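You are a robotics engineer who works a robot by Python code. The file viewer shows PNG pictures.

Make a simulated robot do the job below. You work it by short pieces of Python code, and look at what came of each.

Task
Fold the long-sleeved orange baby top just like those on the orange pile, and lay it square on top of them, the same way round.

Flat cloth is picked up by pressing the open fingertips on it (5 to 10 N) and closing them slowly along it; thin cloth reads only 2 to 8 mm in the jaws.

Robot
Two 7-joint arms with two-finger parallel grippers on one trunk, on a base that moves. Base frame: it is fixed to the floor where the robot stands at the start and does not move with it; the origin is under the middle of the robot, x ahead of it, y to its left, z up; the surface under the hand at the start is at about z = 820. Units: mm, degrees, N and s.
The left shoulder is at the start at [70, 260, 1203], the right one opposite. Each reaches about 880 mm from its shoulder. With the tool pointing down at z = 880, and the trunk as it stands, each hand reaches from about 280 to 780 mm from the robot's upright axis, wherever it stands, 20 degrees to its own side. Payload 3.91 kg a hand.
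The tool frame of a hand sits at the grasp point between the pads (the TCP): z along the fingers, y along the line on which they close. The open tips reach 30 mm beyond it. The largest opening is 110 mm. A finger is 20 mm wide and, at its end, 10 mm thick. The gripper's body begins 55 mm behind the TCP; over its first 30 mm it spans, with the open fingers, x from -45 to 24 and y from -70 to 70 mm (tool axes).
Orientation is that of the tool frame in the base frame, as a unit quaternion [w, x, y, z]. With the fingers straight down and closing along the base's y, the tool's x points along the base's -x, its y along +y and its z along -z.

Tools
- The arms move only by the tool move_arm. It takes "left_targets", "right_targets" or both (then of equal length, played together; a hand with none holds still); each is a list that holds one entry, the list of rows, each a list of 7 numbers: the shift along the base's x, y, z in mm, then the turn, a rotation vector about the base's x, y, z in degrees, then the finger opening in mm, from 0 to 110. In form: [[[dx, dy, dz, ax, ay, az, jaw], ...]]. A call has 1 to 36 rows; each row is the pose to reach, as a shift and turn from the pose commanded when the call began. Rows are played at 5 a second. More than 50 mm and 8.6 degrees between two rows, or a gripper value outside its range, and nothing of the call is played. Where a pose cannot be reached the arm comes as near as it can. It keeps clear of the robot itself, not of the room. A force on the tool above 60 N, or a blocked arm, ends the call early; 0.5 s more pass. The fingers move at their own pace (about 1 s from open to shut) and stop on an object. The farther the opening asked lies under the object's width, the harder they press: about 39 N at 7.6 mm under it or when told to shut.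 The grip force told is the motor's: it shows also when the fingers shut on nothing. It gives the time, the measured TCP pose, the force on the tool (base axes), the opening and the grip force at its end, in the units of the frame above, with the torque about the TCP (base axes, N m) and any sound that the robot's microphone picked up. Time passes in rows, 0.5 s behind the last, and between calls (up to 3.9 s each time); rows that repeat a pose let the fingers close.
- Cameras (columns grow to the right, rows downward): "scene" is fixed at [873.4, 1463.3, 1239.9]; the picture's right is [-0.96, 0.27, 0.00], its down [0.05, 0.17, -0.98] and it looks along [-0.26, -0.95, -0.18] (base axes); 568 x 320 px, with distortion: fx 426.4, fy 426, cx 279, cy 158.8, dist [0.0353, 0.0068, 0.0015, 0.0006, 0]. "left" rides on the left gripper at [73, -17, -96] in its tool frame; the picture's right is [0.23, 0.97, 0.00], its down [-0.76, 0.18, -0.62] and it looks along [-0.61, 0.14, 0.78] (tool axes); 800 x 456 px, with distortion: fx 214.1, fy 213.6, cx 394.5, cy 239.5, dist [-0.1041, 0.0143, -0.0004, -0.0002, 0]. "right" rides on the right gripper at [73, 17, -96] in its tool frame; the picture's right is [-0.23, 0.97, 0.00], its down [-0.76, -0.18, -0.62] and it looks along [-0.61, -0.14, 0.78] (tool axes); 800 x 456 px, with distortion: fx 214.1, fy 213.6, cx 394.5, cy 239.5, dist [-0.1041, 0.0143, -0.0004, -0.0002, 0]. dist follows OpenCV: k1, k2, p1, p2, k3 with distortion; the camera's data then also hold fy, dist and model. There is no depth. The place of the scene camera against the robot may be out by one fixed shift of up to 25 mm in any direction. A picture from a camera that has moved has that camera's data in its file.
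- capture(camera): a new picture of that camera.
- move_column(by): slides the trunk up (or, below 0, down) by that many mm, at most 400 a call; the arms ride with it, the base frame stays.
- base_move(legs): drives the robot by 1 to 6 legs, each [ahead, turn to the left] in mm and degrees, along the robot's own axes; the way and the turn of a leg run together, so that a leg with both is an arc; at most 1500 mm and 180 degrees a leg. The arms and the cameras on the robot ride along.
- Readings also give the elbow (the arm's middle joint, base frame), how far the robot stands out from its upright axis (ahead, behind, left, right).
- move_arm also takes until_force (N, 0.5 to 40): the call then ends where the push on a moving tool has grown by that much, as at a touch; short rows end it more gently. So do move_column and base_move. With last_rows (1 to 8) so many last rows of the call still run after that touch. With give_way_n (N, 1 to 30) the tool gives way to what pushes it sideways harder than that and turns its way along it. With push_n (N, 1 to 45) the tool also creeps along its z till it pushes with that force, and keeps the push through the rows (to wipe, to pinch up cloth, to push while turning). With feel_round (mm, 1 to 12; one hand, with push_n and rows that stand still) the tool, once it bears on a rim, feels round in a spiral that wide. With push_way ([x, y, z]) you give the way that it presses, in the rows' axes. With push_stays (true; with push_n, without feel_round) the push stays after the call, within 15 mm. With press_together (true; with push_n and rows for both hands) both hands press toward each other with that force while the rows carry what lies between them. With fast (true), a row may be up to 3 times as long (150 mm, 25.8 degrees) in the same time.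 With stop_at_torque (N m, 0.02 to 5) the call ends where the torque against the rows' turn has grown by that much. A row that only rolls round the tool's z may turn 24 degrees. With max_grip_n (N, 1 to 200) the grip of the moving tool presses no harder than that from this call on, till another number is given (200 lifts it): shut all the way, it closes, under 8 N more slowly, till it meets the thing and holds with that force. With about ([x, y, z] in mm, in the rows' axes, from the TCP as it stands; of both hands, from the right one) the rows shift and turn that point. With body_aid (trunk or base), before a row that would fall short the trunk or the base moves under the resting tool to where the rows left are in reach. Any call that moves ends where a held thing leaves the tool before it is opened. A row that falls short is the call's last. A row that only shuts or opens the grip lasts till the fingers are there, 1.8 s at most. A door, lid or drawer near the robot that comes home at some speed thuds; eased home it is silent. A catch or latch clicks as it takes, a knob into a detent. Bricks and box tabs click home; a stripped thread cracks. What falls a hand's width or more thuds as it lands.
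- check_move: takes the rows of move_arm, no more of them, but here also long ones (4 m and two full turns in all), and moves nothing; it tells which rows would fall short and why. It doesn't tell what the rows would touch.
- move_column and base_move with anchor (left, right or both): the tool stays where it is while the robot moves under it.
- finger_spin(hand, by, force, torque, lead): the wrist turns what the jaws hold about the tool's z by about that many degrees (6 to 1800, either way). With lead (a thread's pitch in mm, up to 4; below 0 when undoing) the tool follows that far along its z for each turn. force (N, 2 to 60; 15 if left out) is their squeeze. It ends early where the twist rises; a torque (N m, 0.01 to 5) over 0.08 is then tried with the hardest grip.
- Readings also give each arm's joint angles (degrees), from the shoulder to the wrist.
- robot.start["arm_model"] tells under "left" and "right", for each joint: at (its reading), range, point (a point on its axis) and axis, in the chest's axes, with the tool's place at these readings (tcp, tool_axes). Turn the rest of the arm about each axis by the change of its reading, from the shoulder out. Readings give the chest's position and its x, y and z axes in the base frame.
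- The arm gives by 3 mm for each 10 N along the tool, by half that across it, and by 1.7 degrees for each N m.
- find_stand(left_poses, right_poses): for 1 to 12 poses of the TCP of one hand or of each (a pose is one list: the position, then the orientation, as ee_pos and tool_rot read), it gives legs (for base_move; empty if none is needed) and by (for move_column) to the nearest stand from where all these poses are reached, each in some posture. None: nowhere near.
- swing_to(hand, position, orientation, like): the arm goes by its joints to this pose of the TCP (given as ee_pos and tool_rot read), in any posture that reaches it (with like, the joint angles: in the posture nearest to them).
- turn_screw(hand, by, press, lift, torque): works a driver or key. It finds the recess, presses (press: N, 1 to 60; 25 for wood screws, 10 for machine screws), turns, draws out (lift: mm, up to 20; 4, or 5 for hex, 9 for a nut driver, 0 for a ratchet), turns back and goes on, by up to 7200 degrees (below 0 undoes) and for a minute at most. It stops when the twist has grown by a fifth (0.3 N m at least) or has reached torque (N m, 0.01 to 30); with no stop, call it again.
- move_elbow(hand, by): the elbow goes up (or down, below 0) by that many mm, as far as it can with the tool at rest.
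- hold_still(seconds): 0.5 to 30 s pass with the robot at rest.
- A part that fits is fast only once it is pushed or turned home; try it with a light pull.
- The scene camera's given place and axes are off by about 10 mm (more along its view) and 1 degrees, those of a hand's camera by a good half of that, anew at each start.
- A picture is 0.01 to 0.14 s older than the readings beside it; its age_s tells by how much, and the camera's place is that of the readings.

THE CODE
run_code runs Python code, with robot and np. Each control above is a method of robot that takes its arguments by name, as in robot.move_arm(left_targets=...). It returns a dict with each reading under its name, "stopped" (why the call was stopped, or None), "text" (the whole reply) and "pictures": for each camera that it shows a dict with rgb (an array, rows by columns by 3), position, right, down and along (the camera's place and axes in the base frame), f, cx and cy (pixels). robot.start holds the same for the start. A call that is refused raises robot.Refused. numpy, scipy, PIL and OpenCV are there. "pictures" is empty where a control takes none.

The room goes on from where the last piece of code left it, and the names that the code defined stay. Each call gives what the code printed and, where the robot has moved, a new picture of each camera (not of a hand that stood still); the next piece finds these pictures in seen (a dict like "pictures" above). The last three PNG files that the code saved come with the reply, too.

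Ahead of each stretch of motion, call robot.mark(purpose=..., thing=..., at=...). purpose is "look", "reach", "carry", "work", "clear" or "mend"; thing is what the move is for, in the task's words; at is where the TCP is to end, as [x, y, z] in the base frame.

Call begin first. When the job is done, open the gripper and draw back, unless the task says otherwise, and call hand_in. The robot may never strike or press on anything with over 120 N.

Request:
begin()

```text
The code runs in /workdir/runs/start0.
t: 0.0
left_ee_pos: [472.4, 329.1, 1144.8]
left_tool_rot: [0.0, 0.0, 1.0, 0.0]
left_force: [0.0, 0.0, 0.0]
left_torque: [0.0, 0.0, 0.0]
left_gripper_width: 109.9
left_finger_force: 0.0
left_joint angles: [-31.5, 146.1, 37.3, 112.0, -61.2, 37.5, 155.5]
left_elbow: [261.0, 456.0, 1467.0]
right_ee_pos: [378.6, -74.6, 1063.5]
right_tool_rot: [-0.001, 0.0, 1.0, 0.0]
right_force: [0.0, 0.0, 0.0]
right_torque: [0.0, 0.0, 0.0]
right_gripper_width: 109.9
right_finger_force: 0.0
right_joint angles: [110.9, 12.4, -86.7, 126.6, -83.6, 21.0, -154.0]
right_elbow: [421.0, -311.0, 1339.0]
trunk travel left (down, up): [-713.0, 227.0]
robot x, y, heading: [-0.8, -1.9, 0.3]
stands out: [520.0, 280.0, 540.0, 380.0]
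chest position: [0.2, 0.1, 1202.9]
chest axes: [[1.0, 0.0, -0.0002], [0.0, 1.0, -0.0001], [0.0002, 0.0001, 1.0]]
at 0 s; pictures: scene, right, left
```

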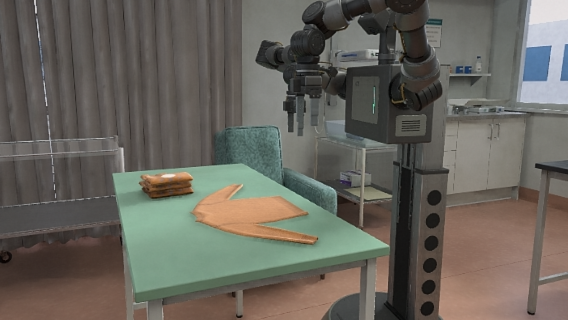

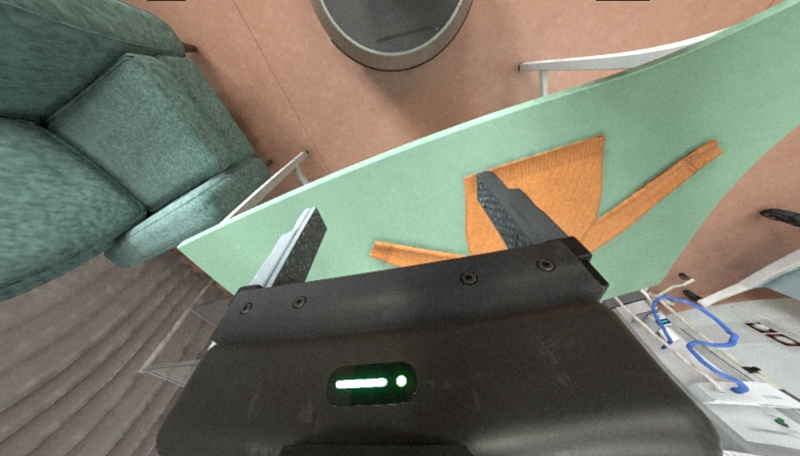

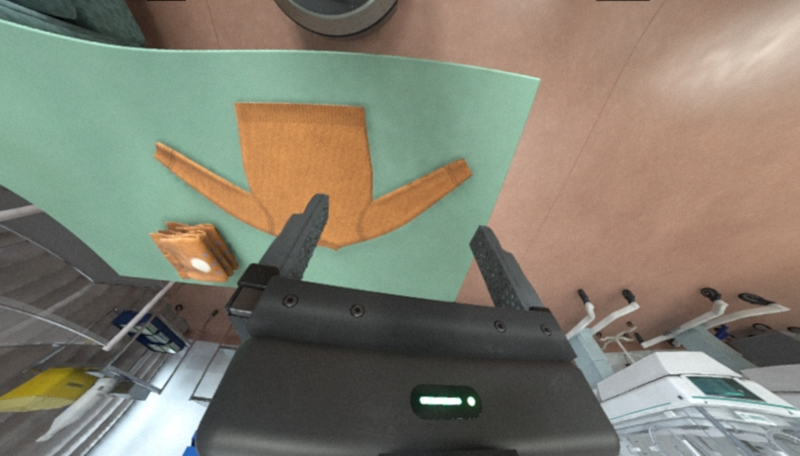

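```python
import numpy as np, cv2, os
from PIL import Image
print(robot.start.keys())
for k,v in robot.start['pictures'].items():
    print(k,{a:(b if a!='rgb' else b.shape) for a,b in v.items()})
print(robot.start['arm_model'])
P0=robot.start['pictures']
def K_of(p):
    return np.array([[p['f'],0,p['cx']],[0,p.get('fy',p['f']),p['cy']],[0,0,1.]]), np.array(p.get('dist',[0]*5),float)
def R_of(p):
    return np.array([p['right'],p['down'],p['along']],float)
def proj(p,X):
    X=np.asarray(X,float).reshape(-1,3)
    c=(X-np.array(p['position']))@R_of(p).T
    K,d=K_of(p)
    x=c[:,0]/c[:,2]; y=c[:,1]/c[:,2]
    r2=x*x+y*y
    rad=1+d[0]*r2+d[1]*r2**2+d[4]*r2**3
    xd=x*rad+2*d[2]*x*y+d[3]*(r2+2*x*x)
    yd=y*rad+d[2]*(r2+2*y*y)+2*d[3]*x*y
    u=K[0,0]*xd+K[0,2]; v=K[1,1]*yd+K[1,2]
    bad=c[:,2]<=1
    u[bad]=-1e4; v[bad]=-1e4
    return np.stack([u,v],1)
def ray(p,uv):
    K,d=K_of(p)
    n=cv2.undistortPointsIter(np.array(uv,float).reshape(-1,1,2),K,d,None,None,(cv2.TERM_CRITERIA_COUNT|cv2.TERM_CRITERIA_EPS,200,1e-9)).reshape(-1,2)
    D=np.c_[n,np.ones(len(n))]@R_of(p)
    return D/np.linalg.norm(D,axis=1,keepdims=True)
def onplane(p,uv,z):
    D=ray(p,uv); o=np.array(p['position'],float)
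    t=(z-o[2])/D[:,2]
    return o+D*t[:,None]
def ortho(p,z,xr=(250,950),yr=(-450,650),s=1.0,grid=50,lab=True):
    # picture: up = +x, left = +y
    xs=np.arange(xr[1],xr[0],-1/s); ys=np.arange(yr[1],yr[0],-1/s)
    Y,X=np.meshgrid(ys,xs)
    uv=proj(p,np.stack([X.ravel(),Y.ravel(),np.full(X.size,z)],1)).astype(np.float32)
    im=cv2.remap(np.ascontiguousarray(p['rgb']),uv[:,0].reshape(X.shape),uv[:,1].reshape(X.shape),cv2.INTER_CUBIC)
    if grid:
        ov=im.copy()
        for x in range(int(np.ceil(xr[0]/grid))*grid,xr[1]+1,grid):
            r=int(round((xr[1]-x)*s)); cv2.line(ov,(0,r),(im.shape[1],r),(255,255,255),1)
        for y in range(int(np.ceil(yr[0]/grid))*grid,yr[1]+1,grid):
            c=int(round((yr[1]-y)*s)); cv2.line(ov,(c,0),(c,im.shape[0]),(255,255,255),1)
        im=cv2.addWeighted(ov,0.25,im,0.75,0)
        for x in range(int(np.ceil(xr[0]/grid))*grid,xr[1]+1,grid):
            r=int(round((xr[1]-x)*s)); cv2.putText(im,str(x),(2,r-2),0,0.4,(0,0,255),1,cv2.LINE_AA)
        for y in range(int(np.ceil(yr[0]/grid))*grid,yr[1]+1,grid):
            c=int(round((yr[1]-y)*s)); cv2.putText(im,str(y),(c+2,12),0,0.4,(0,0,255),1,cv2.LINE_AA)
    return im
def save(n,im): Image.fromarray(im).save(n)
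def crop(p,u0,v0,u1,v1,k):
    return cv2.resize(np.ascontiguousarray(p['rgb'][v0:v1,u0:u1]),None,fx=k,fy=k,interpolation=cv2.INTER_CUBIC)
save('o_left.png',ortho(P0['left'],820,xr=(250,1000),yr=(-550,650)))
save('c_left.png',crop(P0['left'],130,200,260,300,8))
save('c_scene.png',crop(P0['scene'],120,155,330,255,6))
```

```text
dict_keys(['stopped', 'text', 't', 'left_ee_pos', 'left_tool_rot', 'left_force', 'left_torque', 'left_gripper_width', 'left_finger_force', 'left_joint angles', 'left_elbow', 'right_ee_pos', 'right_tool_rot', 'right_force', 'right_torque', 'right_gripper_width', 'right_finger_force', 'right_joint angles', 'right_elbow', 'trunk travel left (down, up)', 'robot x, y, heading', 'stands out', 'chest position', 'chest axes', 'pictures', 'arm_model'])
scene {'position': array([ 873.4, 1463.3, 1239.9]), 'right': array([-0.9631,  0.2692,  0.    ]), 'down': array([ 0.0479,  0.1712, -0.9841]), 'along': array([-0.2649, -0.9477, -0.1778]), 'f': 426.4, 'cx': 279.0, 'cy': 158.8, 'fy': 426.0, 'dist': array([0.0353, 0.0068, 0.0015, 0.0006, 0.    ]), 'model': 'radial', 'age_s': 0.042, 'rgb': (320, 568, 3)}
right {'position': array([ 305.6,  -57.5, 1159.5]), 'right': array([ 0.2286,  0.9735, -0.0011]), 'down': array([ 0.762 , -0.1783,  0.6226]), 'along': array([ 0.606 , -0.1431, -0.7826]), 'f': 214.1, 'cx': 394.5, 'cy': 239.5, 'fy': 213.6, 'dist': array([-0.1041,  0.0143, -0.0004, -0.0002,  0.    ]), 'model': 'radial', 'age_s': 0.027, 'rgb': (456, 800, 3)}
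left {'position': array([ 399.8,  311.6, 1241. ]), 'right': array([-0.2251,  0.9743, -0.0013]), 'down': array([0.7618, 0.1768, 0.6233]), 'along': array([ 0.6075,  0.1393, -0.782 ]), 'f': 214.1, 'cx': 394.5, 'cy': 239.5, 'fy': 213.6, 'dist': array([-0.1041,  0.0143, -0.0004, -0.0002,  0.    ]), 'model': 'radial', 'age_s': 0.04, 'rgb': (456, 800, 3)}
{'left': {'at': [-31.52, 146.08, 37.28, 111.97, -61.15, 37.47, 155.45], 'range': [[-66.0, 170.0], [-23.0, 147.0], [-147.0, 147.0], [2.0, 144.0], [-84.0, 84.0], [-115.0, 115.0], [-172.0, 172.0]], 'point': [[69.8, 187.7, 0.1], [69.8, 260.0, 0.1], [119.0, 323.4, 80.4], [260.4, 455.6, 263.9], [429.2, 309.2, 193.8], [472.1, 328.8, 132.2], [472.1, 328.8, 77.2]], 'axis': [[0.0, -1.0, -0.0001], [0.8525, 0.0001, -0.5227], [-0.4337, -0.558, -0.7075], [0.2843, 0.6603, -0.6951], [-0.7222, -0.3294, -0.6083], [-0.4152, 0.9097, 0.0003], [0.0002, -0.0002, 1.0]], 'slides': [False, False, False, False, False, False, False], 'tcp': [472.0, 328.8, -57.8], 'tool_axes': [[-1.0, 0.0002, 0.0002], [0.0002, 1.0, 0.0002], [-0.0002, 0.0002, -1.0]]}, 'right': {'at': [110.92, 12.39, -86.68, 126.63, -83.58, 21.04, -154.0], 'range': [[-66.0, 170.0], [-23.0, 147.0], [-147.0, 147.0], [2.0, 144.0], [-84.0, 84.0], [-115.0, 115.0], [-172.0, 172.0]], 'point': [[69.8, -187.9, 0.1], [69.8, -260.3, 0.1], [173.4, -284.6, 39.7], [420.6, -311.2, 136.1], [353.7, -87.2, 123.2], [378.6, -75.0, 50.9], [378.5, -74.9, -4.1]], 'axis': [[0.0, -1.0, -0.0001], [0.3572, 0.0001, -0.934], [0.9123, -0.2145, 0.3488], [-0.3682, -0.0566, 0.928], [0.8391, 0.4096, 0.3579], [-0.439, 0.8985, 0.0011], [-0.0016, 0.0005, -1.0]], 'slides': [False, False, False, False, False, False, False], 'tcp': [378.3, -74.9, -139.1], 'tool_axes': [[-1.0, -0.0008, 0.0016], [-0.0008, 1.0, 0.0005], [-0.0016, 0.0005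, -1.0]]}}
at 0 s; pictures: o_left.png, c_left.png, c_scene.png
```

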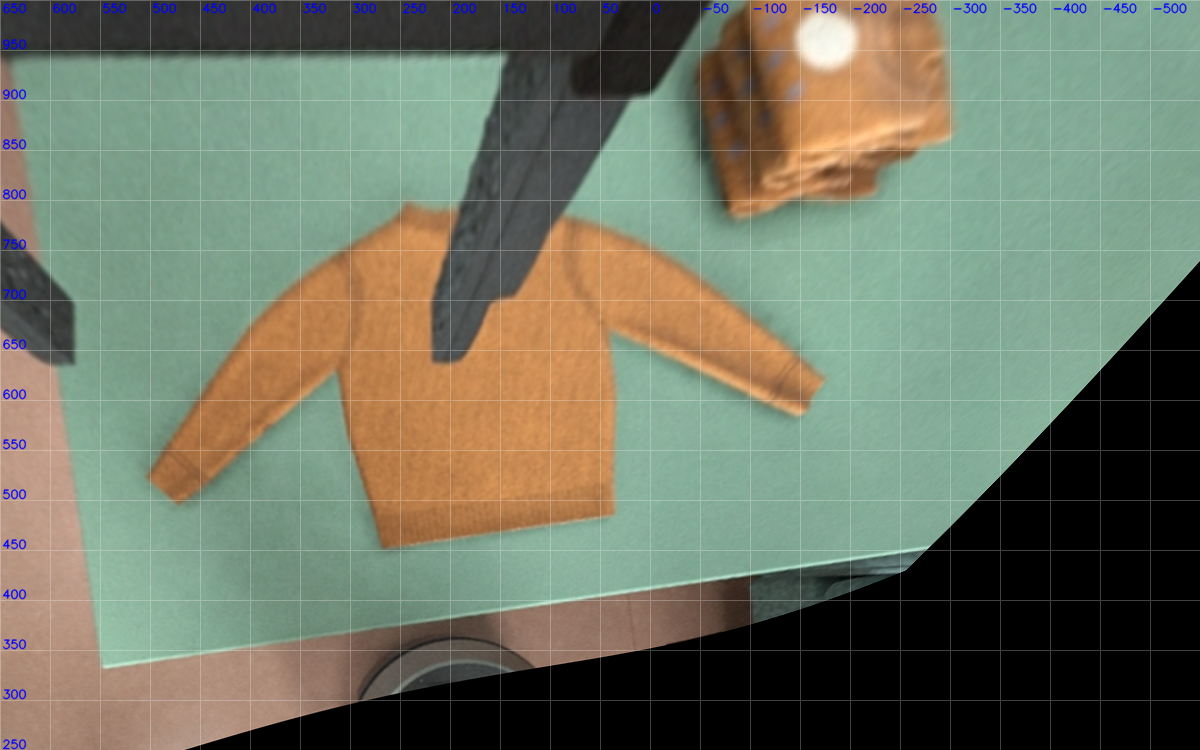

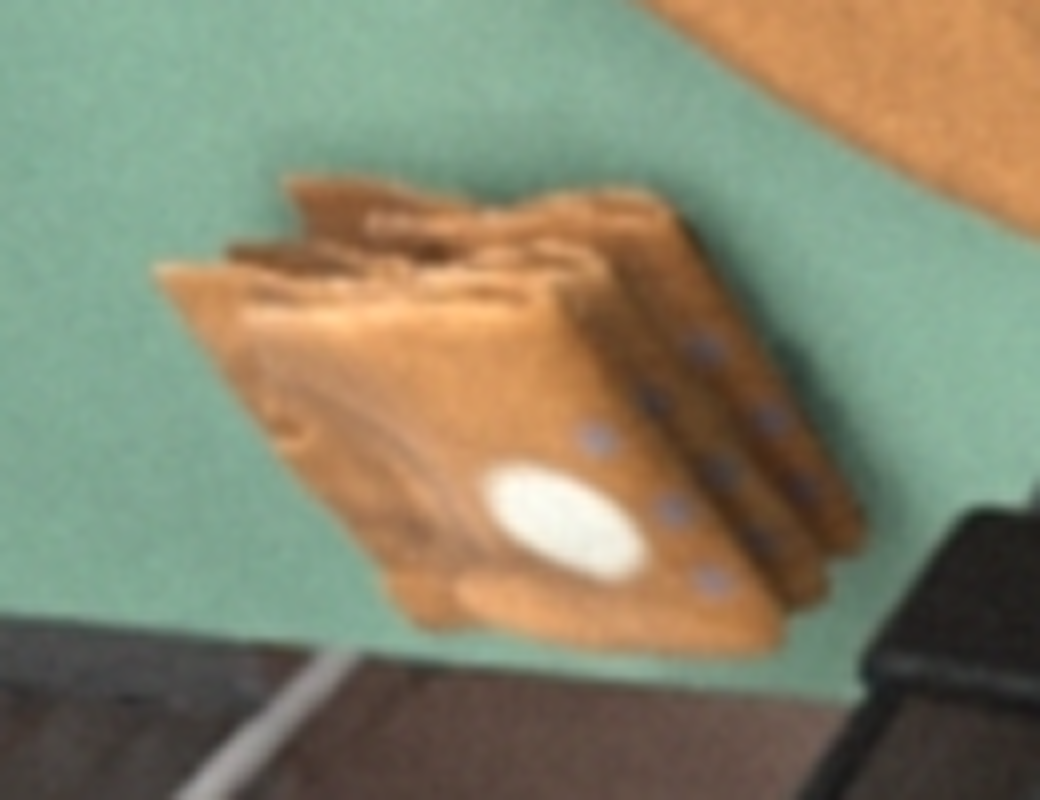

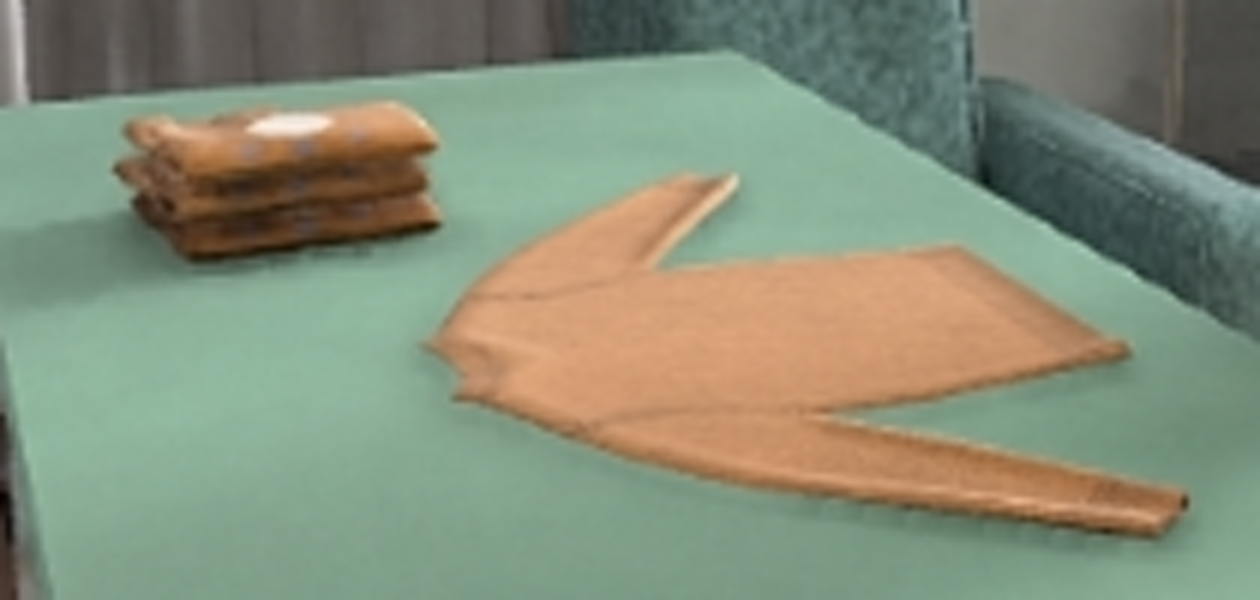

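```python
def avg(cam,n=10):
    ps=[robot.capture(camera=cam)['pictures'][cam] for i in range(n)]
    p=dict(ps[-1]); p['rgb']=np.clip(np.mean([q['rgb'].astype(float) for q in ps],0),0,255).round().astype(np.uint8)
    return p
L0=avg('left',8); S0=avg('scene',8); R0=avg('right',4)
print(L0['position'],L0['along'])
def sharp(im,s=6,a=1.0):
    g=cv2.GaussianBlur(im.astype(np.float32),(0,0),s)
    return np.clip(im+a*(im-g),0,255).astype(np.uint8)
save('a.png',sharp(crop(S0,130,162,205,205,16),14,1.0))
save('b.png',sharp(ortho(L0,885,xr=(700,1020),yr=(-270,50),s=3),8,1.0))
save('c.png',ortho(R0,820,xr=(250,900),yr=(-550,650)))
```

```text
[ 399.8  311.6 1241. ] [ 0.6075  0.1393 -0.782 ]
at 0 s; pictures: a.png, b.png, c.png
```

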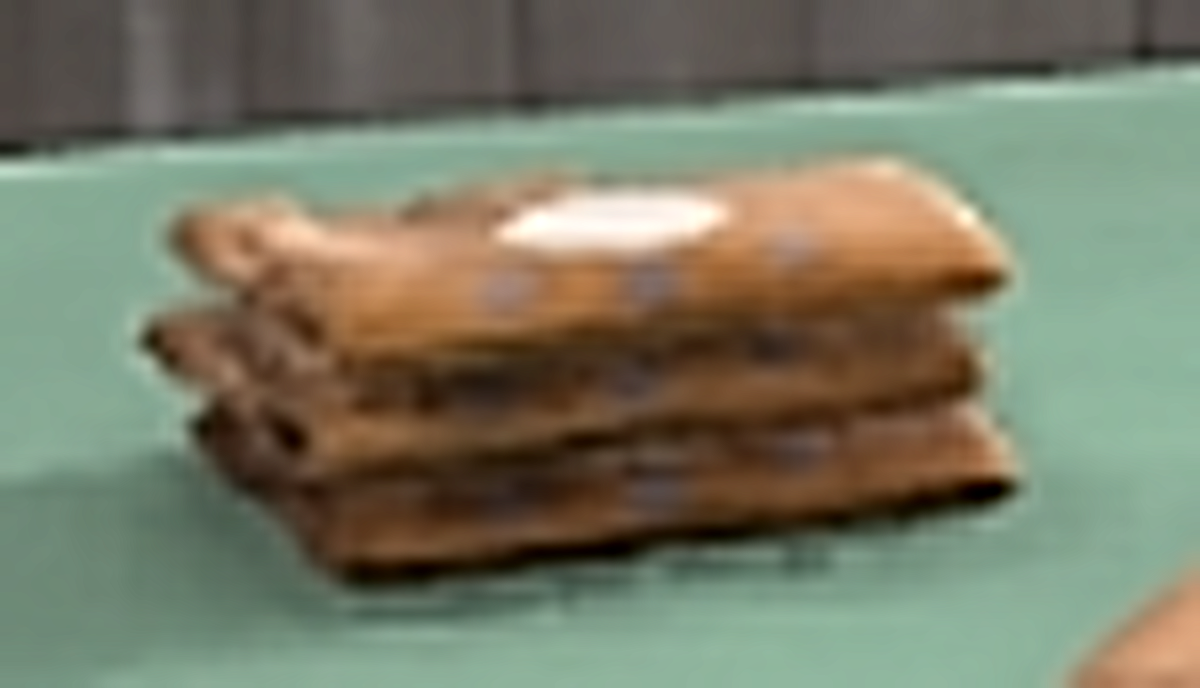

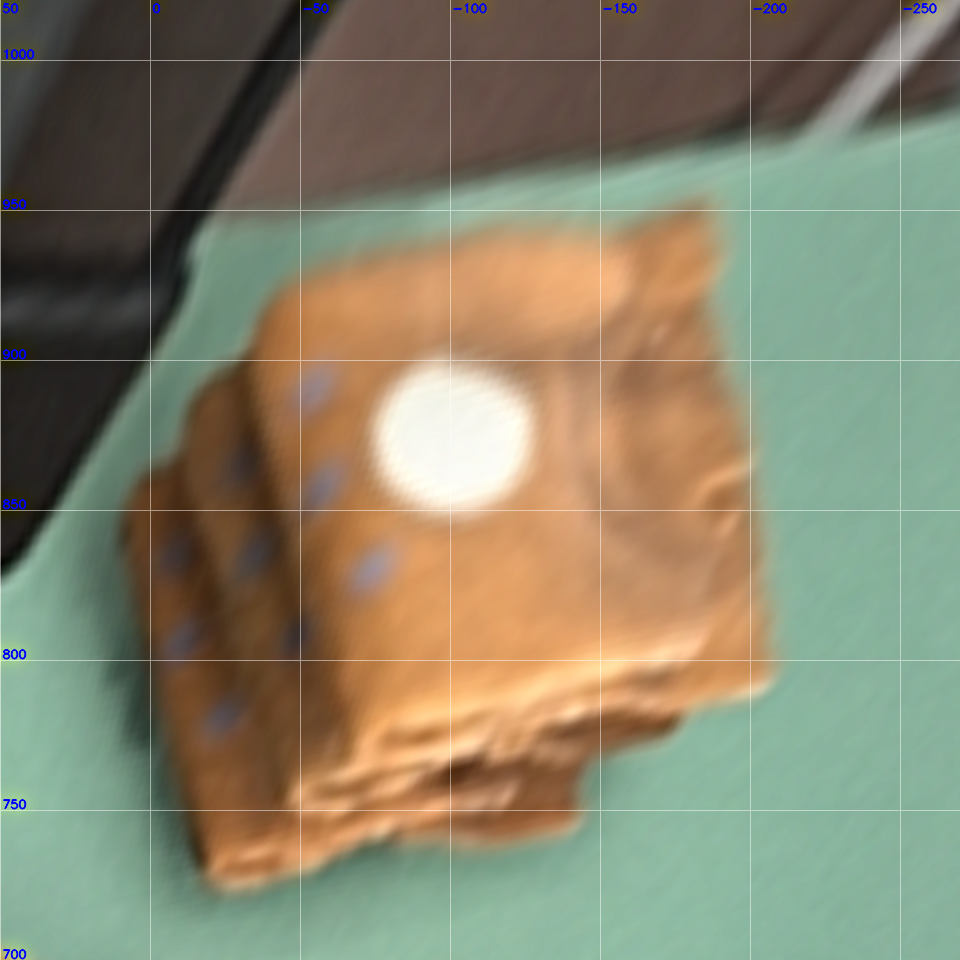

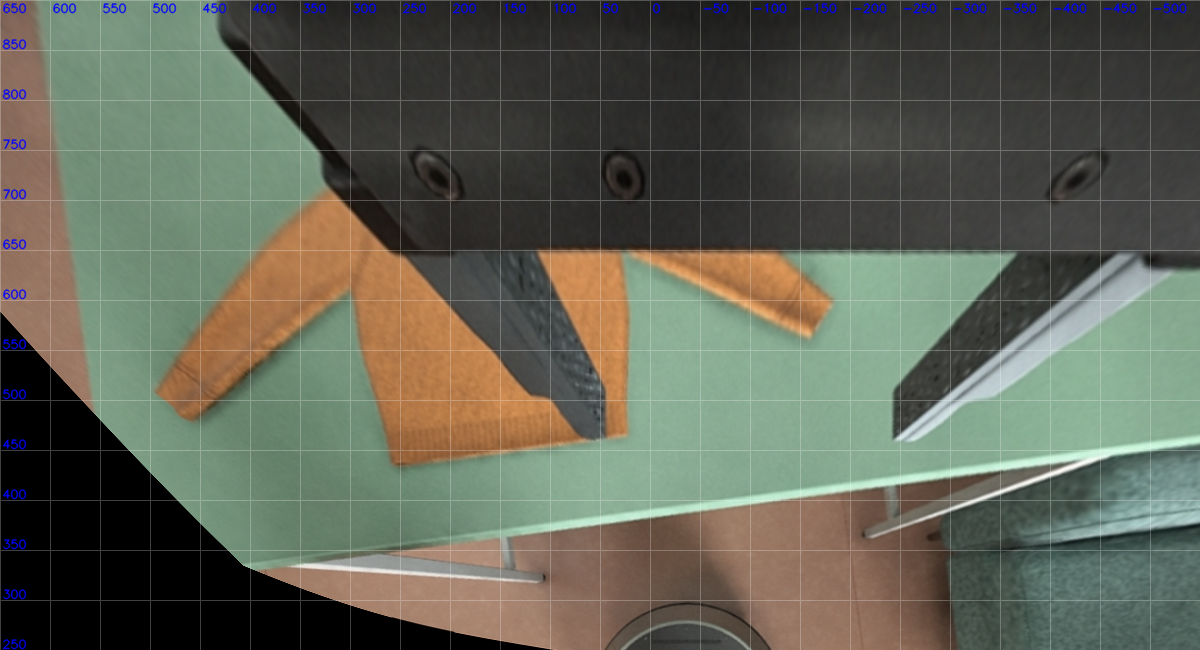

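```python
a=ortho(R0,0,xr=(-300,1300),yr=(-1200,1000),s=0.5,grid=100)
b=ortho(L0,0,xr=(-300,1300),yr=(-1200,1000),s=0.5,grid=100)
save('a.png',a); save('b.png',b); save('c.png',crop(S0,100,0,480,320,3))
def tri(obs):
    A=np.zeros((3,3)); b=np.zeros(3)
    for p,uv in obs:
        d=ray(p,[uv])[0]; M=np.eye(3)-np.outer(d,d); A+=M; b+=M@np.array(p['position'])
    X=np.linalg.solve(A,b)
    return X,[np.round(proj(p,X)[0]-uv,1) for p,uv in obs]
print(tri([(L0,(200.3,264.8)),(S0,(167.9,175.3))]))
print(tri([(L0,(540,79)),(S0,(390,247))]))
```

```text
(array([852.02531453, -80.14392438, 906.7286338 ]), [array([-1. ,  1.6]), array([0.6, 1. ])])
(array([329.81439526, 547.20195929, 825.59673244]), [array([ 2.4, -2.1]), array([-1.7,  0.5])])
at 0 s; pictures: a.png, b.png, c.png
```

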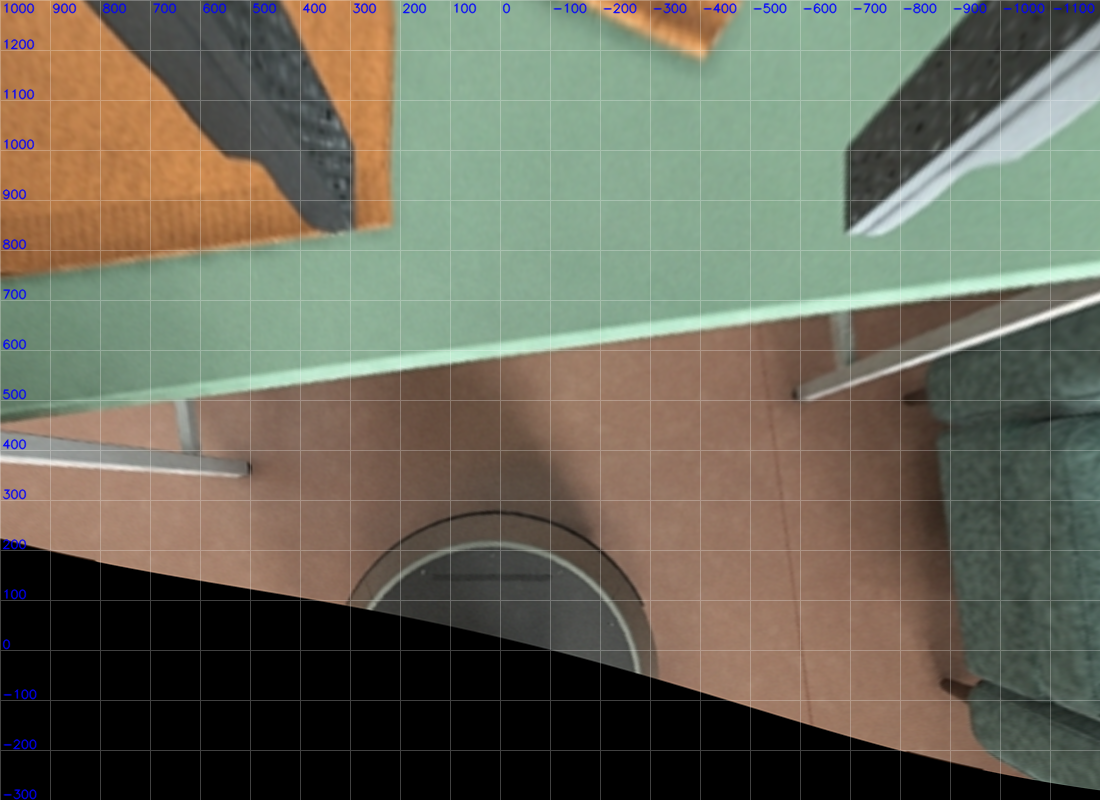

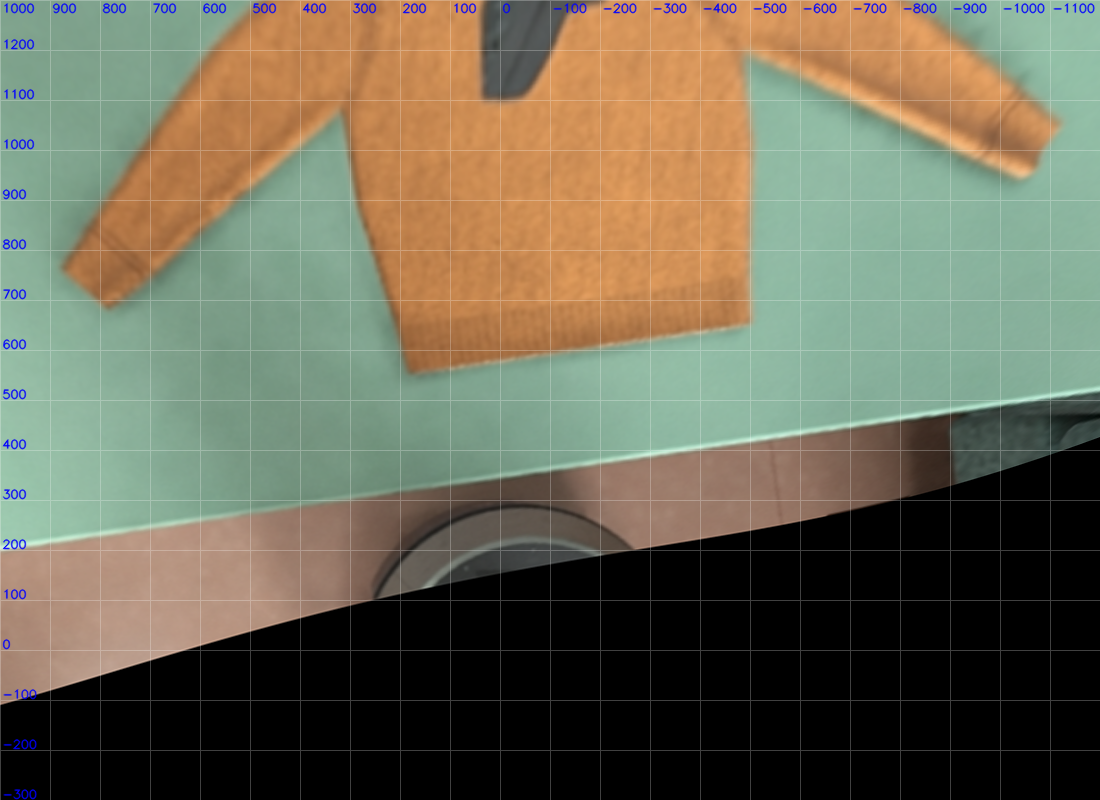

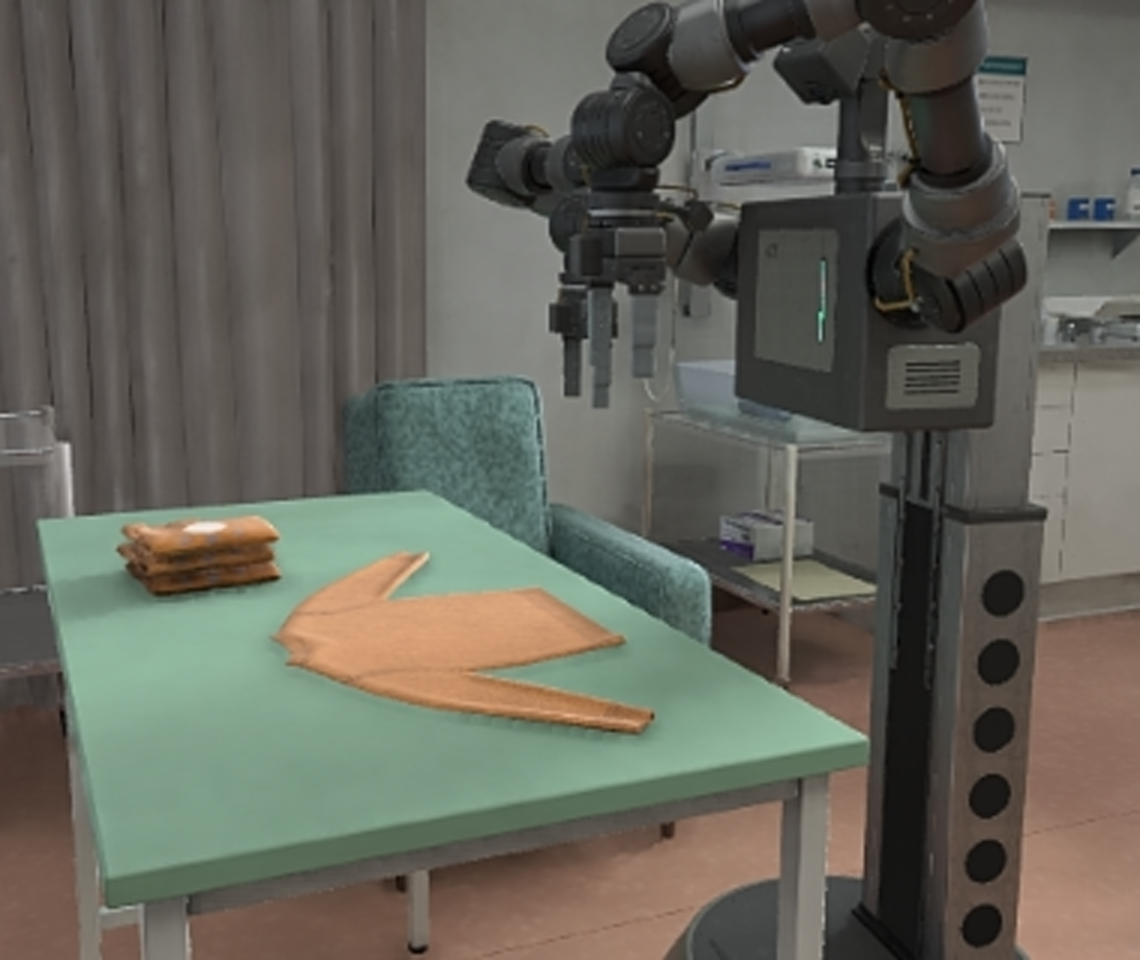

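```python
from scipy.spatial.transform import Rotation as Rot, Slerp
from scipy.optimize import least_squares
AM=robot.start['arm_model']
def q2R(q): return Rot.from_quat([q[1],q[2],q[3],q[0]])
def R2q(R): q=R.as_quat(); return [q[3],q[0],q[1],q[2]]
DOWN=q2R([0,0,1,0])
def Rz(a): return Rot.from_euler('z',a,degrees=True)
def fk(h,q):
    m=AM[h]; R=np.eye(3); t=np.zeros(3); pts=[]
    for i in range(7):
        p=np.array(m['point'][i]); pts.append(R@p+t)
        Ri=Rot.from_rotvec(np.array(m['axis'][i])*np.radians(q[i]-m['at'][i])).as_matrix()
        t=R@(p-Ri@p)+t; R=R@Ri
    return R@np.array(m['tcp'])+t, R@np.array(m['tool_axes']).T, np.array(pts)
def ik(h,pos,Rt,base,q0,cz=1203,w=0.02):
    B=Rz(base[2]); o=np.array([base[0],base[1],cz])
    p=B.inv().apply(np.array(pos)-o); Rm=(B.inv()*Rt).as_matrix()
    rg=np.array(AM[h]['range']); q0=np.clip(q0,rg[:,0]+2.1,rg[:,1]-2.1)
    def f(q):
        a,R,_=fk(h,q)
        return np.r_[a-p,Rot.from_matrix(R@Rm.T).as_rotvec()*200,w*(q-q0)]
    s=least_squares(f,q0,bounds=(rg[:,0]+2,rg[:,1]-2))
    e=f(s.x); pts=fk(h,s.x)[2]
    return s.x.round(0),round(np.linalg.norm(e[:6]),1),(B.apply(pts[3])+o).round(0)
G0=np.array([462.,148.]); GA=8.0
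def g(a,b,z=850):
    c,s=np.cos(np.radians(GA)),np.sin(np.radians(GA))
    return np.array([G0[0]+a*c-b*s,G0[1]+a*s+b*c,z])
qL=np.array(AM['left']['at']); qR=np.array(AM['right']['at'])
for base in [(170,30,20),(200,30,16)]:
  print(base)
  for h,q0 in (('left',qL),('right',qR)):
    for nm,p in [('shR',g(290,-112)),('hemR',g(15,-112)),('shL',g(290,112)),('hemL',g(15,112)),('neck',g(320,0)),('pile',[830,-90,940])]:
        out=[]
        for yaw in (-82,8,98):
            q,e,el=ik(h,p,Rz(yaw)*DOWN,base,q0); out.append((e,int(q[6])))
        q,e,el=ik(h,p,Rz(8)*DOWN,base,q0)
        print(h,nm,out,q,el)
```

```text
(170, 30, 20)
left shR [(np.float64(345.6), 71), (np.float64(345.6), 161), (np.float64(426.6), 170)] [-64. 145.  51. 123. -19.  -1. 161.] [ 361.  586. 1327.]
left hemR [(np.float64(278.6), 82), (np.float64(278.7), 170), (np.float64(370.0), 170)] [-64. 145.  48. 142. -21.  -5. 170.] [ 360.  587. 1326.]
left shL [(np.float64(210.2), 62), (np.float64(210.2), 152), (np.float64(313.7), 170)] [-64. 145.  42. 113. -24.   2. 152.] [ 360.  588. 1324.]
left hemL [(np.float64(123.4), 74), (np.float64(123.4), 164), (np.float64(229.0), 170)] [-64. 145.  37. 139. -29. -10. 164.] [ 359.  590. 1322.]
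left neck [(np.float64(286.9), 66), (np.float64(286.9), 156), (np.float64(375.3), 170)] [-64. 145.  47. 116. -21.   0. 156.] [ 360.  587. 1326.]
left pile [(np.float64(454.8), 79), (np.float64(454.8), 169), (np.float64(529.7), 170)] [-64. 145.  62. 124. -18.   0. 169.] [ 361.  583. 1333.]
right shR [(np.float64(0.0), -107), (np.float64(18.9), -170), (np.float64(207.7), -170)] [ 106.    5. -145.   89.  -37.   15. -170.] [ 678.  -79. 1284.]
right hemR [(np.float64(0.0), -41), (np.float64(0.0), -131), (np.float64(80.0), -170)] [  84.    8. -106.  135.  -82.  -17. -131.] [ 686.  -85. 1154.]
right shL [(np.float64(15.3), -95), (np.float64(17.9), -170), (np.float64(254.3), -170)] [  96.  -21. -145.   49.  -39.   37. -170.] [ 599.   71. 1215.]
right hemL [(np.float64(0.0), -58), (np.float64(0.0), -146), (np.float64(149.2), -170)] [  89.  -21. -108.   92.  -73.   -2. -146.] [ 591.   79. 1186.]
right neck [(np.float64(0.0), -116), (np.float64(17.5), -170), (np.float64(238.6), -170)] [ 101.   -9. -145.   66.  -37.   28. -170.] [ 647.    5. 1249.]
right pile [(np.float64(0.0), -123), (np.float64(77.8), -170), (np.float64(237.2), -170)] [ 119.   25. -145.  103.  -49.    8. -170.] [ 673. -215. 1351.]
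(200, 30, 16)
left shR [(np.float64(304.7), 75), (np.float64(304.7), 165), (np.float64(397.2), 170)] [-64. 145.  49. 123. -21.  -1. 165.] [ 429.  572. 1327.]
left hemR [(np.float64(259.7), 86), (np.float64(260.1), 170), (np.float64(360.8), 170)] [-64. 145.  44. 142. -20.  -4. 170.] [ 428.  573. 1325.]
left shL [(np.float64(167.2), 65), (np.float64(167.2), 155), (np.float64(286.9), 170)] [-64. 145.  40. 114. -27.   2. 155.] [ 428.  575. 1323.]
left hemL [(np.float64(105.6), 78), (np.float64(105.6), 168), (np.float64(217.5), 170)] [-64. 145.  33. 142. -29. -12. 168.] [ 427.  577. 1320.]
left neck [(np.float64(243.1), 69), (np.float64(243.1), 159), (np.float64(346.6), 170)] [-64. 145.  45. 117. -23.   1. 159.] [ 428.  573. 1325.]
left pile [(np.float64(412.3), 82), (np.float64(412.4), 170), (np.float64(498.0), 170)] [-64. 145.  61. 123. -19.   0. 170.] [ 429.  569. 1332.]
right shR [(np.float64(0.0), -104), (np.float64(9.4), -170), (np.float64(201.3), -170)] [ 107.   -1. -145.   89.  -35.   16. -170.] [ 688.  -79. 1287.]
right hemR [(np.float64(0.0), -38), (np.float64(0.0), -128), (np.float64(80.6), -170)] [  84.    1. -107.  135.  -82.  -17. -128.] [ 693.  -73. 1154.]
right shL [(np.float64(25.4), -108), (np.float64(32.6), -170), (np.float64(256.4), -170)] [  97.  -21. -136.   57.  -41.   28. -170.] [ 628.   44. 1223.]
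right hemL [(np.float64(18.0), -59), (np.float64(18.0), -149), (np.float64(161.1), -170)] [  79.  -21.  -98.   92.  -82.  -10. -149.] [ 616.   49. 1135.]
right neck [(np.float64(0.0), -114), (np.float64(9.6), -170), (np.float64(236.5), -170)] [ 101.  -15. -145.   65.  -37.   30. -170.] [ 654.    6. 1248.]
right pile [(np.float64(0.0), -119), (np.float64(67.4), -170), (np.float64(226.0), -170)] [ 119.   20. -145.  104.  -46.   10. -170.] [ 685. -216. 1359.]
at 0 s; pictures: none, as the robot has not moved
```

```python
import time
def rod(ax,th):
    x,y,z=ax; c=np.cos(th); s=np.sin(th); C=1-c
    return np.array([[c+x*x*C,x*y*C-z*s,x*z*C+y*s],[y*x*C+z*s,c+y*y*C,y*z*C-x*s],[z*x*C-y*s,z*y*C+x*s,c+z*z*C]])
AMn={h:dict(p=np.array(AM[h]['point']),a=np.array(AM[h]['axis'])/np.linalg.norm(AM[h]['axis'],axis=1,keepdims=True),at=np.array(AM[h]['at']),rg=np.array(AM[h]['range']),tcp=np.array(AM[h]['tcp']),T=np.array(AM[h]['tool_axes']).T) for h in AM}
def fk(h,q):
    m=AMn[h]; R=np.eye(3); t=np.zeros(3); pts=[]; axs=[]
    for i in range(7):
        p=m['p'][i]; pts.append(R@p+t); axs.append(R@m['a'][i])
        Ri=rod(m['a'][i],np.radians(q[i]-m['at'][i]))
        t=R@(p-Ri@p)+t; R=R@Ri
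    return R@m['tcp']+t, R@m['T'], np.array(pts), np.array(axs)
def ik(h,pos,Rt,base,q0,cz=1203,center=0.0,it=60):
    B=Rz(base[2]); o=np.array([base[0],base[1],cz])
    p=B.inv().apply(np.array(pos,float)-o); Rm=(B.inv()*Rt).as_matrix()
    rg=AMn[h]['rg']; lo,hi=rg[:,0]+2,rg[:,1]-2; q=np.clip(np.array(q0,float),lo,hi)
    mid=(lo+hi)/2; hw=(hi-lo)/2
    for k in range(it):
        a,R,pts,axs=fk(h,q)
        e=np.r_[p-a,cv2.Rodrigues(Rm@R.T)[0].ravel()*200]
        J=np.vstack([np.cross(axs,a-pts).T,axs.T*200])*np.pi/180
        free=np.ones(7,bool)
        for _ in range(3):
            Jf=J*free
            Ji=Jf.T@np.linalg.inv(Jf@Jf.T+0.02*np.eye(6))
            dq=Ji@e
            if center and k<it-10:
                gr=-center*((q-mid)/hw)**5*free
                dq+=gr-Ji@(Jf@gr)
            blk=((q<=lo+1e-6)&(dq<0))|((q>=hi-1e-6)&(dq>0))
            if not (blk&free).any(): break
            free&=~blk
        m=np.abs(dq).max()
        if m>12: dq*=12/m
        q=np.clip(q+dq,lo,hi)
        if not center and np.linalg.norm(e)<0.05: break
    a,R,pts,axs=fk(h,q)
    e=np.r_[p-a,cv2.Rodrigues(Rm@R.T)[0].ravel()*200]
    return q.round(0).astype(int),round(float(np.linalg.norm(e)),1),(B.apply(pts[3])+o).round(0).astype(int)
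rng=np.random.default_rng(0)
def allik(h,pos,Rt,base,cz=1203,n=14):
    rg=AMn[h]['rg']; out=[]
    for i in range(n):
        q,e,el=ik(h,pos,Rt,base,rng.uniform(rg[:,0],rg[:,1]),cz,center=15,it=70)
        if e<2 and all(np.abs(q-o[0]).max()>25 for o in out): out.append((q,el))
    return out
t0=time.time()
base=(190,35,18)
for h,pts in (('left',[('shR',g(290,-112)),('shL',g(290,112)),('hemL',g(15,112))]),('right',[('shR',g(290,-112)),('hemR',g(15,-112)),('hemL',g(15,112))])):
    for nm,p in pts:
        for yaw in (-82,8,98,188):
            print(h,nm,yaw,[(q.tolist(),el.tolist()) for q,el in allik(h,p,Rz(yaw)*DOWN,base)])
print(time.time()-t0)
```

```text
left shR -82 []
left shR 8 []
left shR 98 []
left shR 188 []
left shL -82 [([91, 3, -114, 65, -69, 10, 54], [540, 412, 1194])]
left shL 8 [([88, 4, -107, 63, -74, 6, 140], [538, 415, 1179])]
left shL 98 [([92, 2, -118, 66, -65, 13, -124], [541, 409, 1204])]
left shL 188 [([91, 3, -114, 65, -68, 10, -36], [540, 412, 1194])]
left hemL -82 [([94, 11, -119, 134, -66, -17, 108], [519, 466, 1213])]
left hemL 8 [([93, 12, -119, 134, -67, -17, -162], [519, 467, 1211])]
left hemL 98 [([94, 11, -119, 134, -66, -17, -72], [519, 467, 1212])]
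left hemL 188 [([94, 11, -119, 134, -66, -17, 18], [519, 466, 1212])]
right shR -82 [([93, 14, -115, 83, -66, 5, -100], [712, -134, 1207])]
right shR 8 [([87, 15, -104, 81, -75, -1, 166], [713, -143, 1177])]
right shR 98 [([92, 14, -113, 83, -67, 5, 80], [712, -135, 1204])]
right shR 188 [([92, 14, -114, 83, -67, 5, -10], [712, -135, 1204])]
right hemR -82 []
right hemR 8 [([94, 0, -119, 136, -67, -18, -128], [688, -47, 1211])]
right hemR 98 [([94, 0, -120, 136, -66, -18, 142], [688, -46, 1214])]
right hemR 188 [([94, 0, -119, 136, -66, -18, 52], [688, -47, 1212])]
right hemL -82 []
right hemL 8 []
right hemL 98 []
right hemL 188 []
7.919381856918335
at 0 s; pictures: none, as the robot has not moved
```

```python
qLn=np.array([92,5,-115,90,-68,0,60]); qRn=np.array([92,5,-115,90,-68,0,-60])
for cz in (1153,1253,1353,1423):
    print('cz',cz,'  y:',list(range(-250,301,50)))
    for x in range(750,249,-50):
        row=''
        for y in range(-250,301,50):
            q,e,el=ik('left',[x,y,850],Rz(-82)*DOWN,(0,0,0),qLn,cz,it=25)
            row+=('   .' if e<1.5 else '%4d'%e)
        print(x,row)
```

```text
cz 1153   y: [-250, -200, -150, -100, -50, 0, 50, 100, 150, 200, 250, 300]
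750  163 134 108  84  66  54  57  47  39  34  32  32
700  152 128  86  61  39  24  20   8   .   .   .   .
650  120  93  90  59  18   .   .   .   .   .   .   .
600  132 100  61  35   .   .   .   .   .   .   .   .
550  113  62  29   3   .   .   .   .   .   .   .   .
500   77  45  16   .   .   .   .   .   .   .   .   .
450   71  39   9   .   .   .   .   .   .   .   .   .
400   69  37   7   .   .   .   .   .   .   .   .   .
350   71  40  12   .   .   .   .   .   .   .   .   .
300   78  49  21   .   .   .   .   .   9  21  27  26
250   89  61  35  12   .   .   .  18  39  53  60  58
cz 1253   y: [-250, -200, -150, -100, -50, 0, 50, 100, 150, 200, 250, 300]
750  190 146 120  99  81  76  64  54  46  40  36  34
700  179 137  98  72  51  36  34  22  12   7   3   4
650  139 152 112  52  27   8   .   .   .   .   .   .
600  108  92  50  51   8   .   .   .   .   .   .   .
550   94  64  36  10   .   .   .   .   .   .   .   .
500   89  59  26   .   .   .   .   .   .   .   .   .
450   88  54  12   .   .   .   .   .   .   .   .   .
400   69  37   8   .   .   .   .   .   .   .   .   .
350   68  38  11   .   .   .   .   .   .   .   .   .
300   71  43  18   .   .   .   .   .   .   .   .   .
250   78  52  29   8   .   .   .   .   .   7  12  10
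cz 1353   y: [-250, -200, -150, -100, -50, 0, 50, 100, 150, 200, 250, 300]
750  209 168 143 121 107  95  83  69  63  59  58  60
700  196 151 118  94  74  66  51  43  37  31  29  27
650  205 153 116  69  47  30  23  11   .   .   .   .
600  198 156 107  65  25   4   .   .   .   .   .   .
550  171  83  81  21   4   .   .   .   .   .   .   .
500  119  93  44   .   .   .   .   .   .   .   .   .
450   80  45  21   .   .   .   .   .   .   .   .   .
400   88  48  13   .   .   .   .   .   .   .   .   .
350   68  49   6   .   .   .   .   .   .   .   .   .
300   50  34   8   .   .   .   .   .   .   .   .   .
250   41  35  14   .   .   .   .   .   .   .   .   .
cz 1423   y: [-250, -200, -150, -100, -50, 0, 50, 100, 150, 200, 250, 300]
750  216 191 165 148 139 119 112 101  91  82  85  80
700  193 163 139 116  98  90  74  69  61  57  49  53
650  210 163 115  90  68  60  44  32  28  21  18  18
600  200 130 112  67  43  49  16   2   .   .   .   .
550  163  90  54  33  23   .   .   .   .   .   .   .
500  117  83  54   9   .   .   .   .   .   .   .   .
450   85  50  24   .   .   .   .   .   .   .   .   .
400   80  40   6   .   .   .   .   .   .   .   .   .
350   62  28   .   .   .   .   .   .   .   .   .   .
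300   52  16   .   .   .   .   .   .   .   .   .   .
250   42   7   .   .   .   .   .   .   .   .   .   .
at 0 s; pictures: none, as the robot has not moved
```

```python
ST=dict(robot.start)
def upd(r,show=True):
    global ST
    for k,v in r.items():
        if k not in ('pictures',): ST[k]=v
    if show:
        print('stopped:',r.get('stopped'),'t',r.get('t'))
        for h in ('left','right'):
            if h+'_ee_pos' in r: print(' ',h,r[h+'_ee_pos'],r[h+'_tool_rot'],'F',r[h+'_force'],'w',r[h+'_gripper_width'],'gf',r[h+'_finger_force'],'q',r[h+'_joint angles'])
    return r
robot.mark(purpose='reach',thing='long-sleeved orange baby top',at=[590,45,1063])
r=upd(robot.base_move(legs=[[207,14]]))
print(r['text'])
```

```text
stopped: None t 1.7
  left [572.1, 457.3, 1146.6] [0.001, -0.124, 0.992, 0.0] F [-0.5, 0.0, 0.3] w 109.9 gf 0.1 q [-31.5, 146.1, 37.3, 112.1, -61.1, 37.5, 155.6]
  right [581.0, 43.3, 1064.6] [0.0, -0.124, 0.992, 0.001] F [-0.1, -0.1, -0.3] w 109.9 gf 0.0 q [110.9, 12.4, -86.7, 126.6, -83.6, 21.1, -154.1]
t: 1.7
left_ee_pos: [572.1, 457.3, 1146.6]
left_tool_rot: [0.001, -0.124, 0.992, 0.0]
left_force: [-0.5, 0.0, 0.3]
left_torque: [0.0, -0.07, 0.01]
left_gripper_width: 109.9
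left_finger_force: 0.1
left_joint angles: [-31.5, 146.1, 37.3, 112.1, -61.1, 37.5, 155.6]
left_elbow: [338.0, 530.0, 1467.0]
right_ee_pos: [581.0, 43.3, 1064.6]
right_tool_rot: [0.0, -0.124, 0.992, 0.001]
right_force: [-0.1, -0.1, -0.3]
right_torque: [-0.01, 0.0, 0.0]
right_gripper_width: 109.9
right_finger_force: 0.0
right_joint angles: [110.9, 12.4, -86.7, 126.6, -83.6, 21.1, -154.1]
right_elbow: [682.0, -174.0, 1339.0]
trunk travel left (down, up): [-713.0, 227.0]
robot x, y, heading: [198.3, 20.9, 14.1]
stands out: [520.0, 280.0, 540.0, 380.0]
chest position: [195.3, 23.0, 1202.9]
chest axes: [[0.9694, 0.2454, 0.0025], [-0.2454, 0.9694, 0.0008], [-0.0023, -0.0014, 1.0]]
at 2 s; pictures: scene, right, left
```

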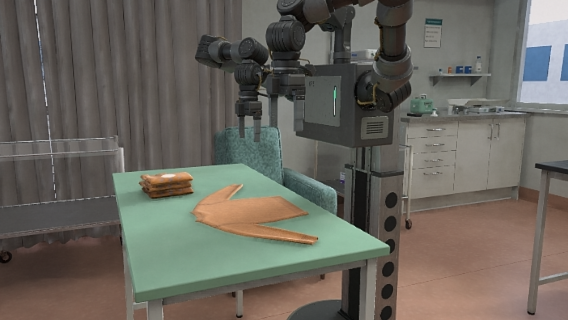

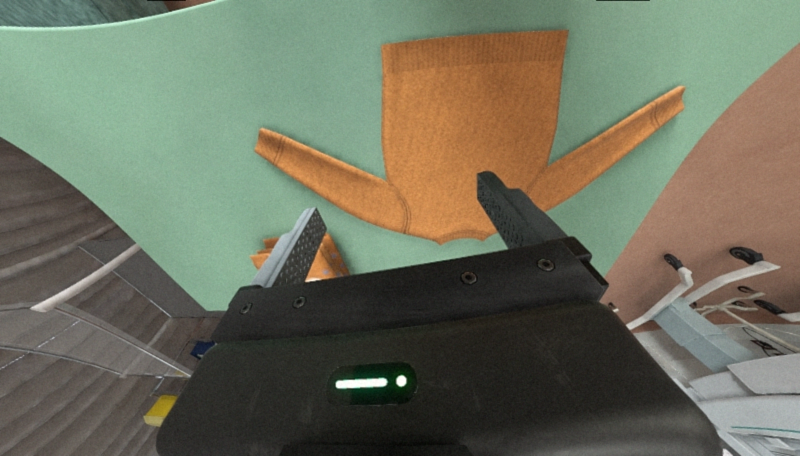

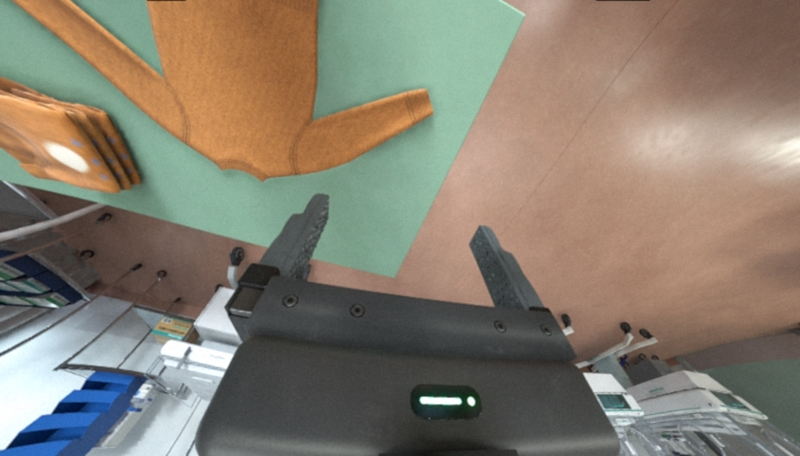

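```python
R1=avg('right',4); L1=avg('left',4)
def Ry(a): return Rot.from_euler('y',a,degrees=True)
def Rx(a): return Rot.from_euler('x',a,degrees=True)
def pose(h): return np.array(ST[h+'_ee_pos'],float), q2R(ST[h+'_tool_rot'])
CMD={h:[pose(h)[0],pose(h)[1],110.] for h in ('left','right')}
def sync(h,jaw=None):
    CMD[h][0],CMD[h][1]=pose(h)
    if jaw is not None: CMD[h][2]=jaw
def rows_of(h,P):
    p0,R0_,_=CMD[h]
    return [[*map(float,np.round(np.array(p)-p0,2)),*map(float,np.round((R*R0_.inv()).as_rotvec(degrees=True),3)),float(np.clip(j,0,110))] for p,R,j in P]
from scipy.interpolate import PchipInterpolator
def path(h,W,n=None,step=40,astep=7.0,ease=True,start=None):
    # W: waypoints (pos,Rot,jaw); smooth path through them, eased at both ends
    A=[tuple(start or CMD[h])]+[(np.array(p,float),R,j) for p,R,j in W]
    d=[max(np.linalg.norm(A[i+1][0]-A[i][0])/step,np.degrees((A[i+1][1]*A[i][1].inv()).magnitude())/astep,1e-3) for i in range(len(A)-1)]
    s=np.r_[0,np.cumsum(d)]
    if n is None: n=int(np.ceil(s[-1]*(1.25 if ease else 1.0)))+(1 if ease else 0)
    u=np.arange(1,n+1)/n
    if ease:
        k=0.2; v=1/(1-k)
        u=np.where(u<k,v*u*u/(2*k),np.where(u>1-k,1-v*(1-u)**2/(2*k),v*(u-k/2)))
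    t=np.clip(u*s[-1],0,s[-1])
    pos=PchipInterpolator(s,np.array([a[0] for a in A]))(t)
    Rs=Slerp(s,Rot.concatenate([a[1] for a in A]))(t)
    js=np.interp(t,s,[a[2] for a in A])
    return [(pos[i],Rs[i],js[i]) for i in range(n)]
def args_of(L,R):
    kw={}
    if L is not None and R is not None:
        n=max(len(L),len(R)); L=L+[L[-1]]*(n-len(L)); R=R+[R[-1]]*(n-len(R))
    if L is not None: kw['left_targets']=[rows_of('left',L)]
    if R is not None: kw['right_targets']=[rows_of('right',R)]
    return kw
def check(L=None,R=None):
    r=robot.check_move(**args_of(L,R)); print(r['text']); return r
def go(L=None,R=None,verbose=False,**kw):
    r=robot.move_arm(**args_of(L,R),**kw); upd(r)
    if verbose: print(r['text'])
    for h,P in (('left',L),('right',R)):
        if P is None: continue
        CMD[h]=[np.array(P[-1][0],float),P[-1][1],P[-1][2]]
        err=np.linalg.norm(pose(h)[0]-CMD[h][0])
        if r.get('stopped') or 'push_n' in kw or err>6:
            print('  sync',h,'err',round(err,1)); sync(h)
    return r
CAMT={'left':np.array([73,-17,-96.]),'right':np.array([73,17,-96.])}
def tcp_for_cam(h,c,R): return np.array(c,float)-R.apply(CAMT[h])
Rl=Rz(14)*Ry(-28)*DOWN
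pl=tcp_for_cam('right',[600,-125,985],Rl); print(pl, pl+Rl.apply([0,0,30]))
Pth=path('right',[(pl,Rl,110)])
_=check(R=Pth)
save('a.png',ortho(R1,820,xr=(380,900),yr=(-250,560),s=1.5)); save('b.png',ortho(L1,820,xr=(380,900),yr=(-250,560),s=1.5))
```

```text
[ 710.38377246 -114.99866617  934.50845517] [ 724.04955999 -111.59140265  908.02002738]
right hand would fall short: row 9 (row 9: joint 7 at its end (1 is at the shoulder); short by 6.0 mm and 1.0 degrees; the last pose is in reach with the trunk moved by -50.0 mm; with body_aid the robot looks for a place from which the rows are in reach)
at 2 s; pictures: scene, a.png, b.png
```

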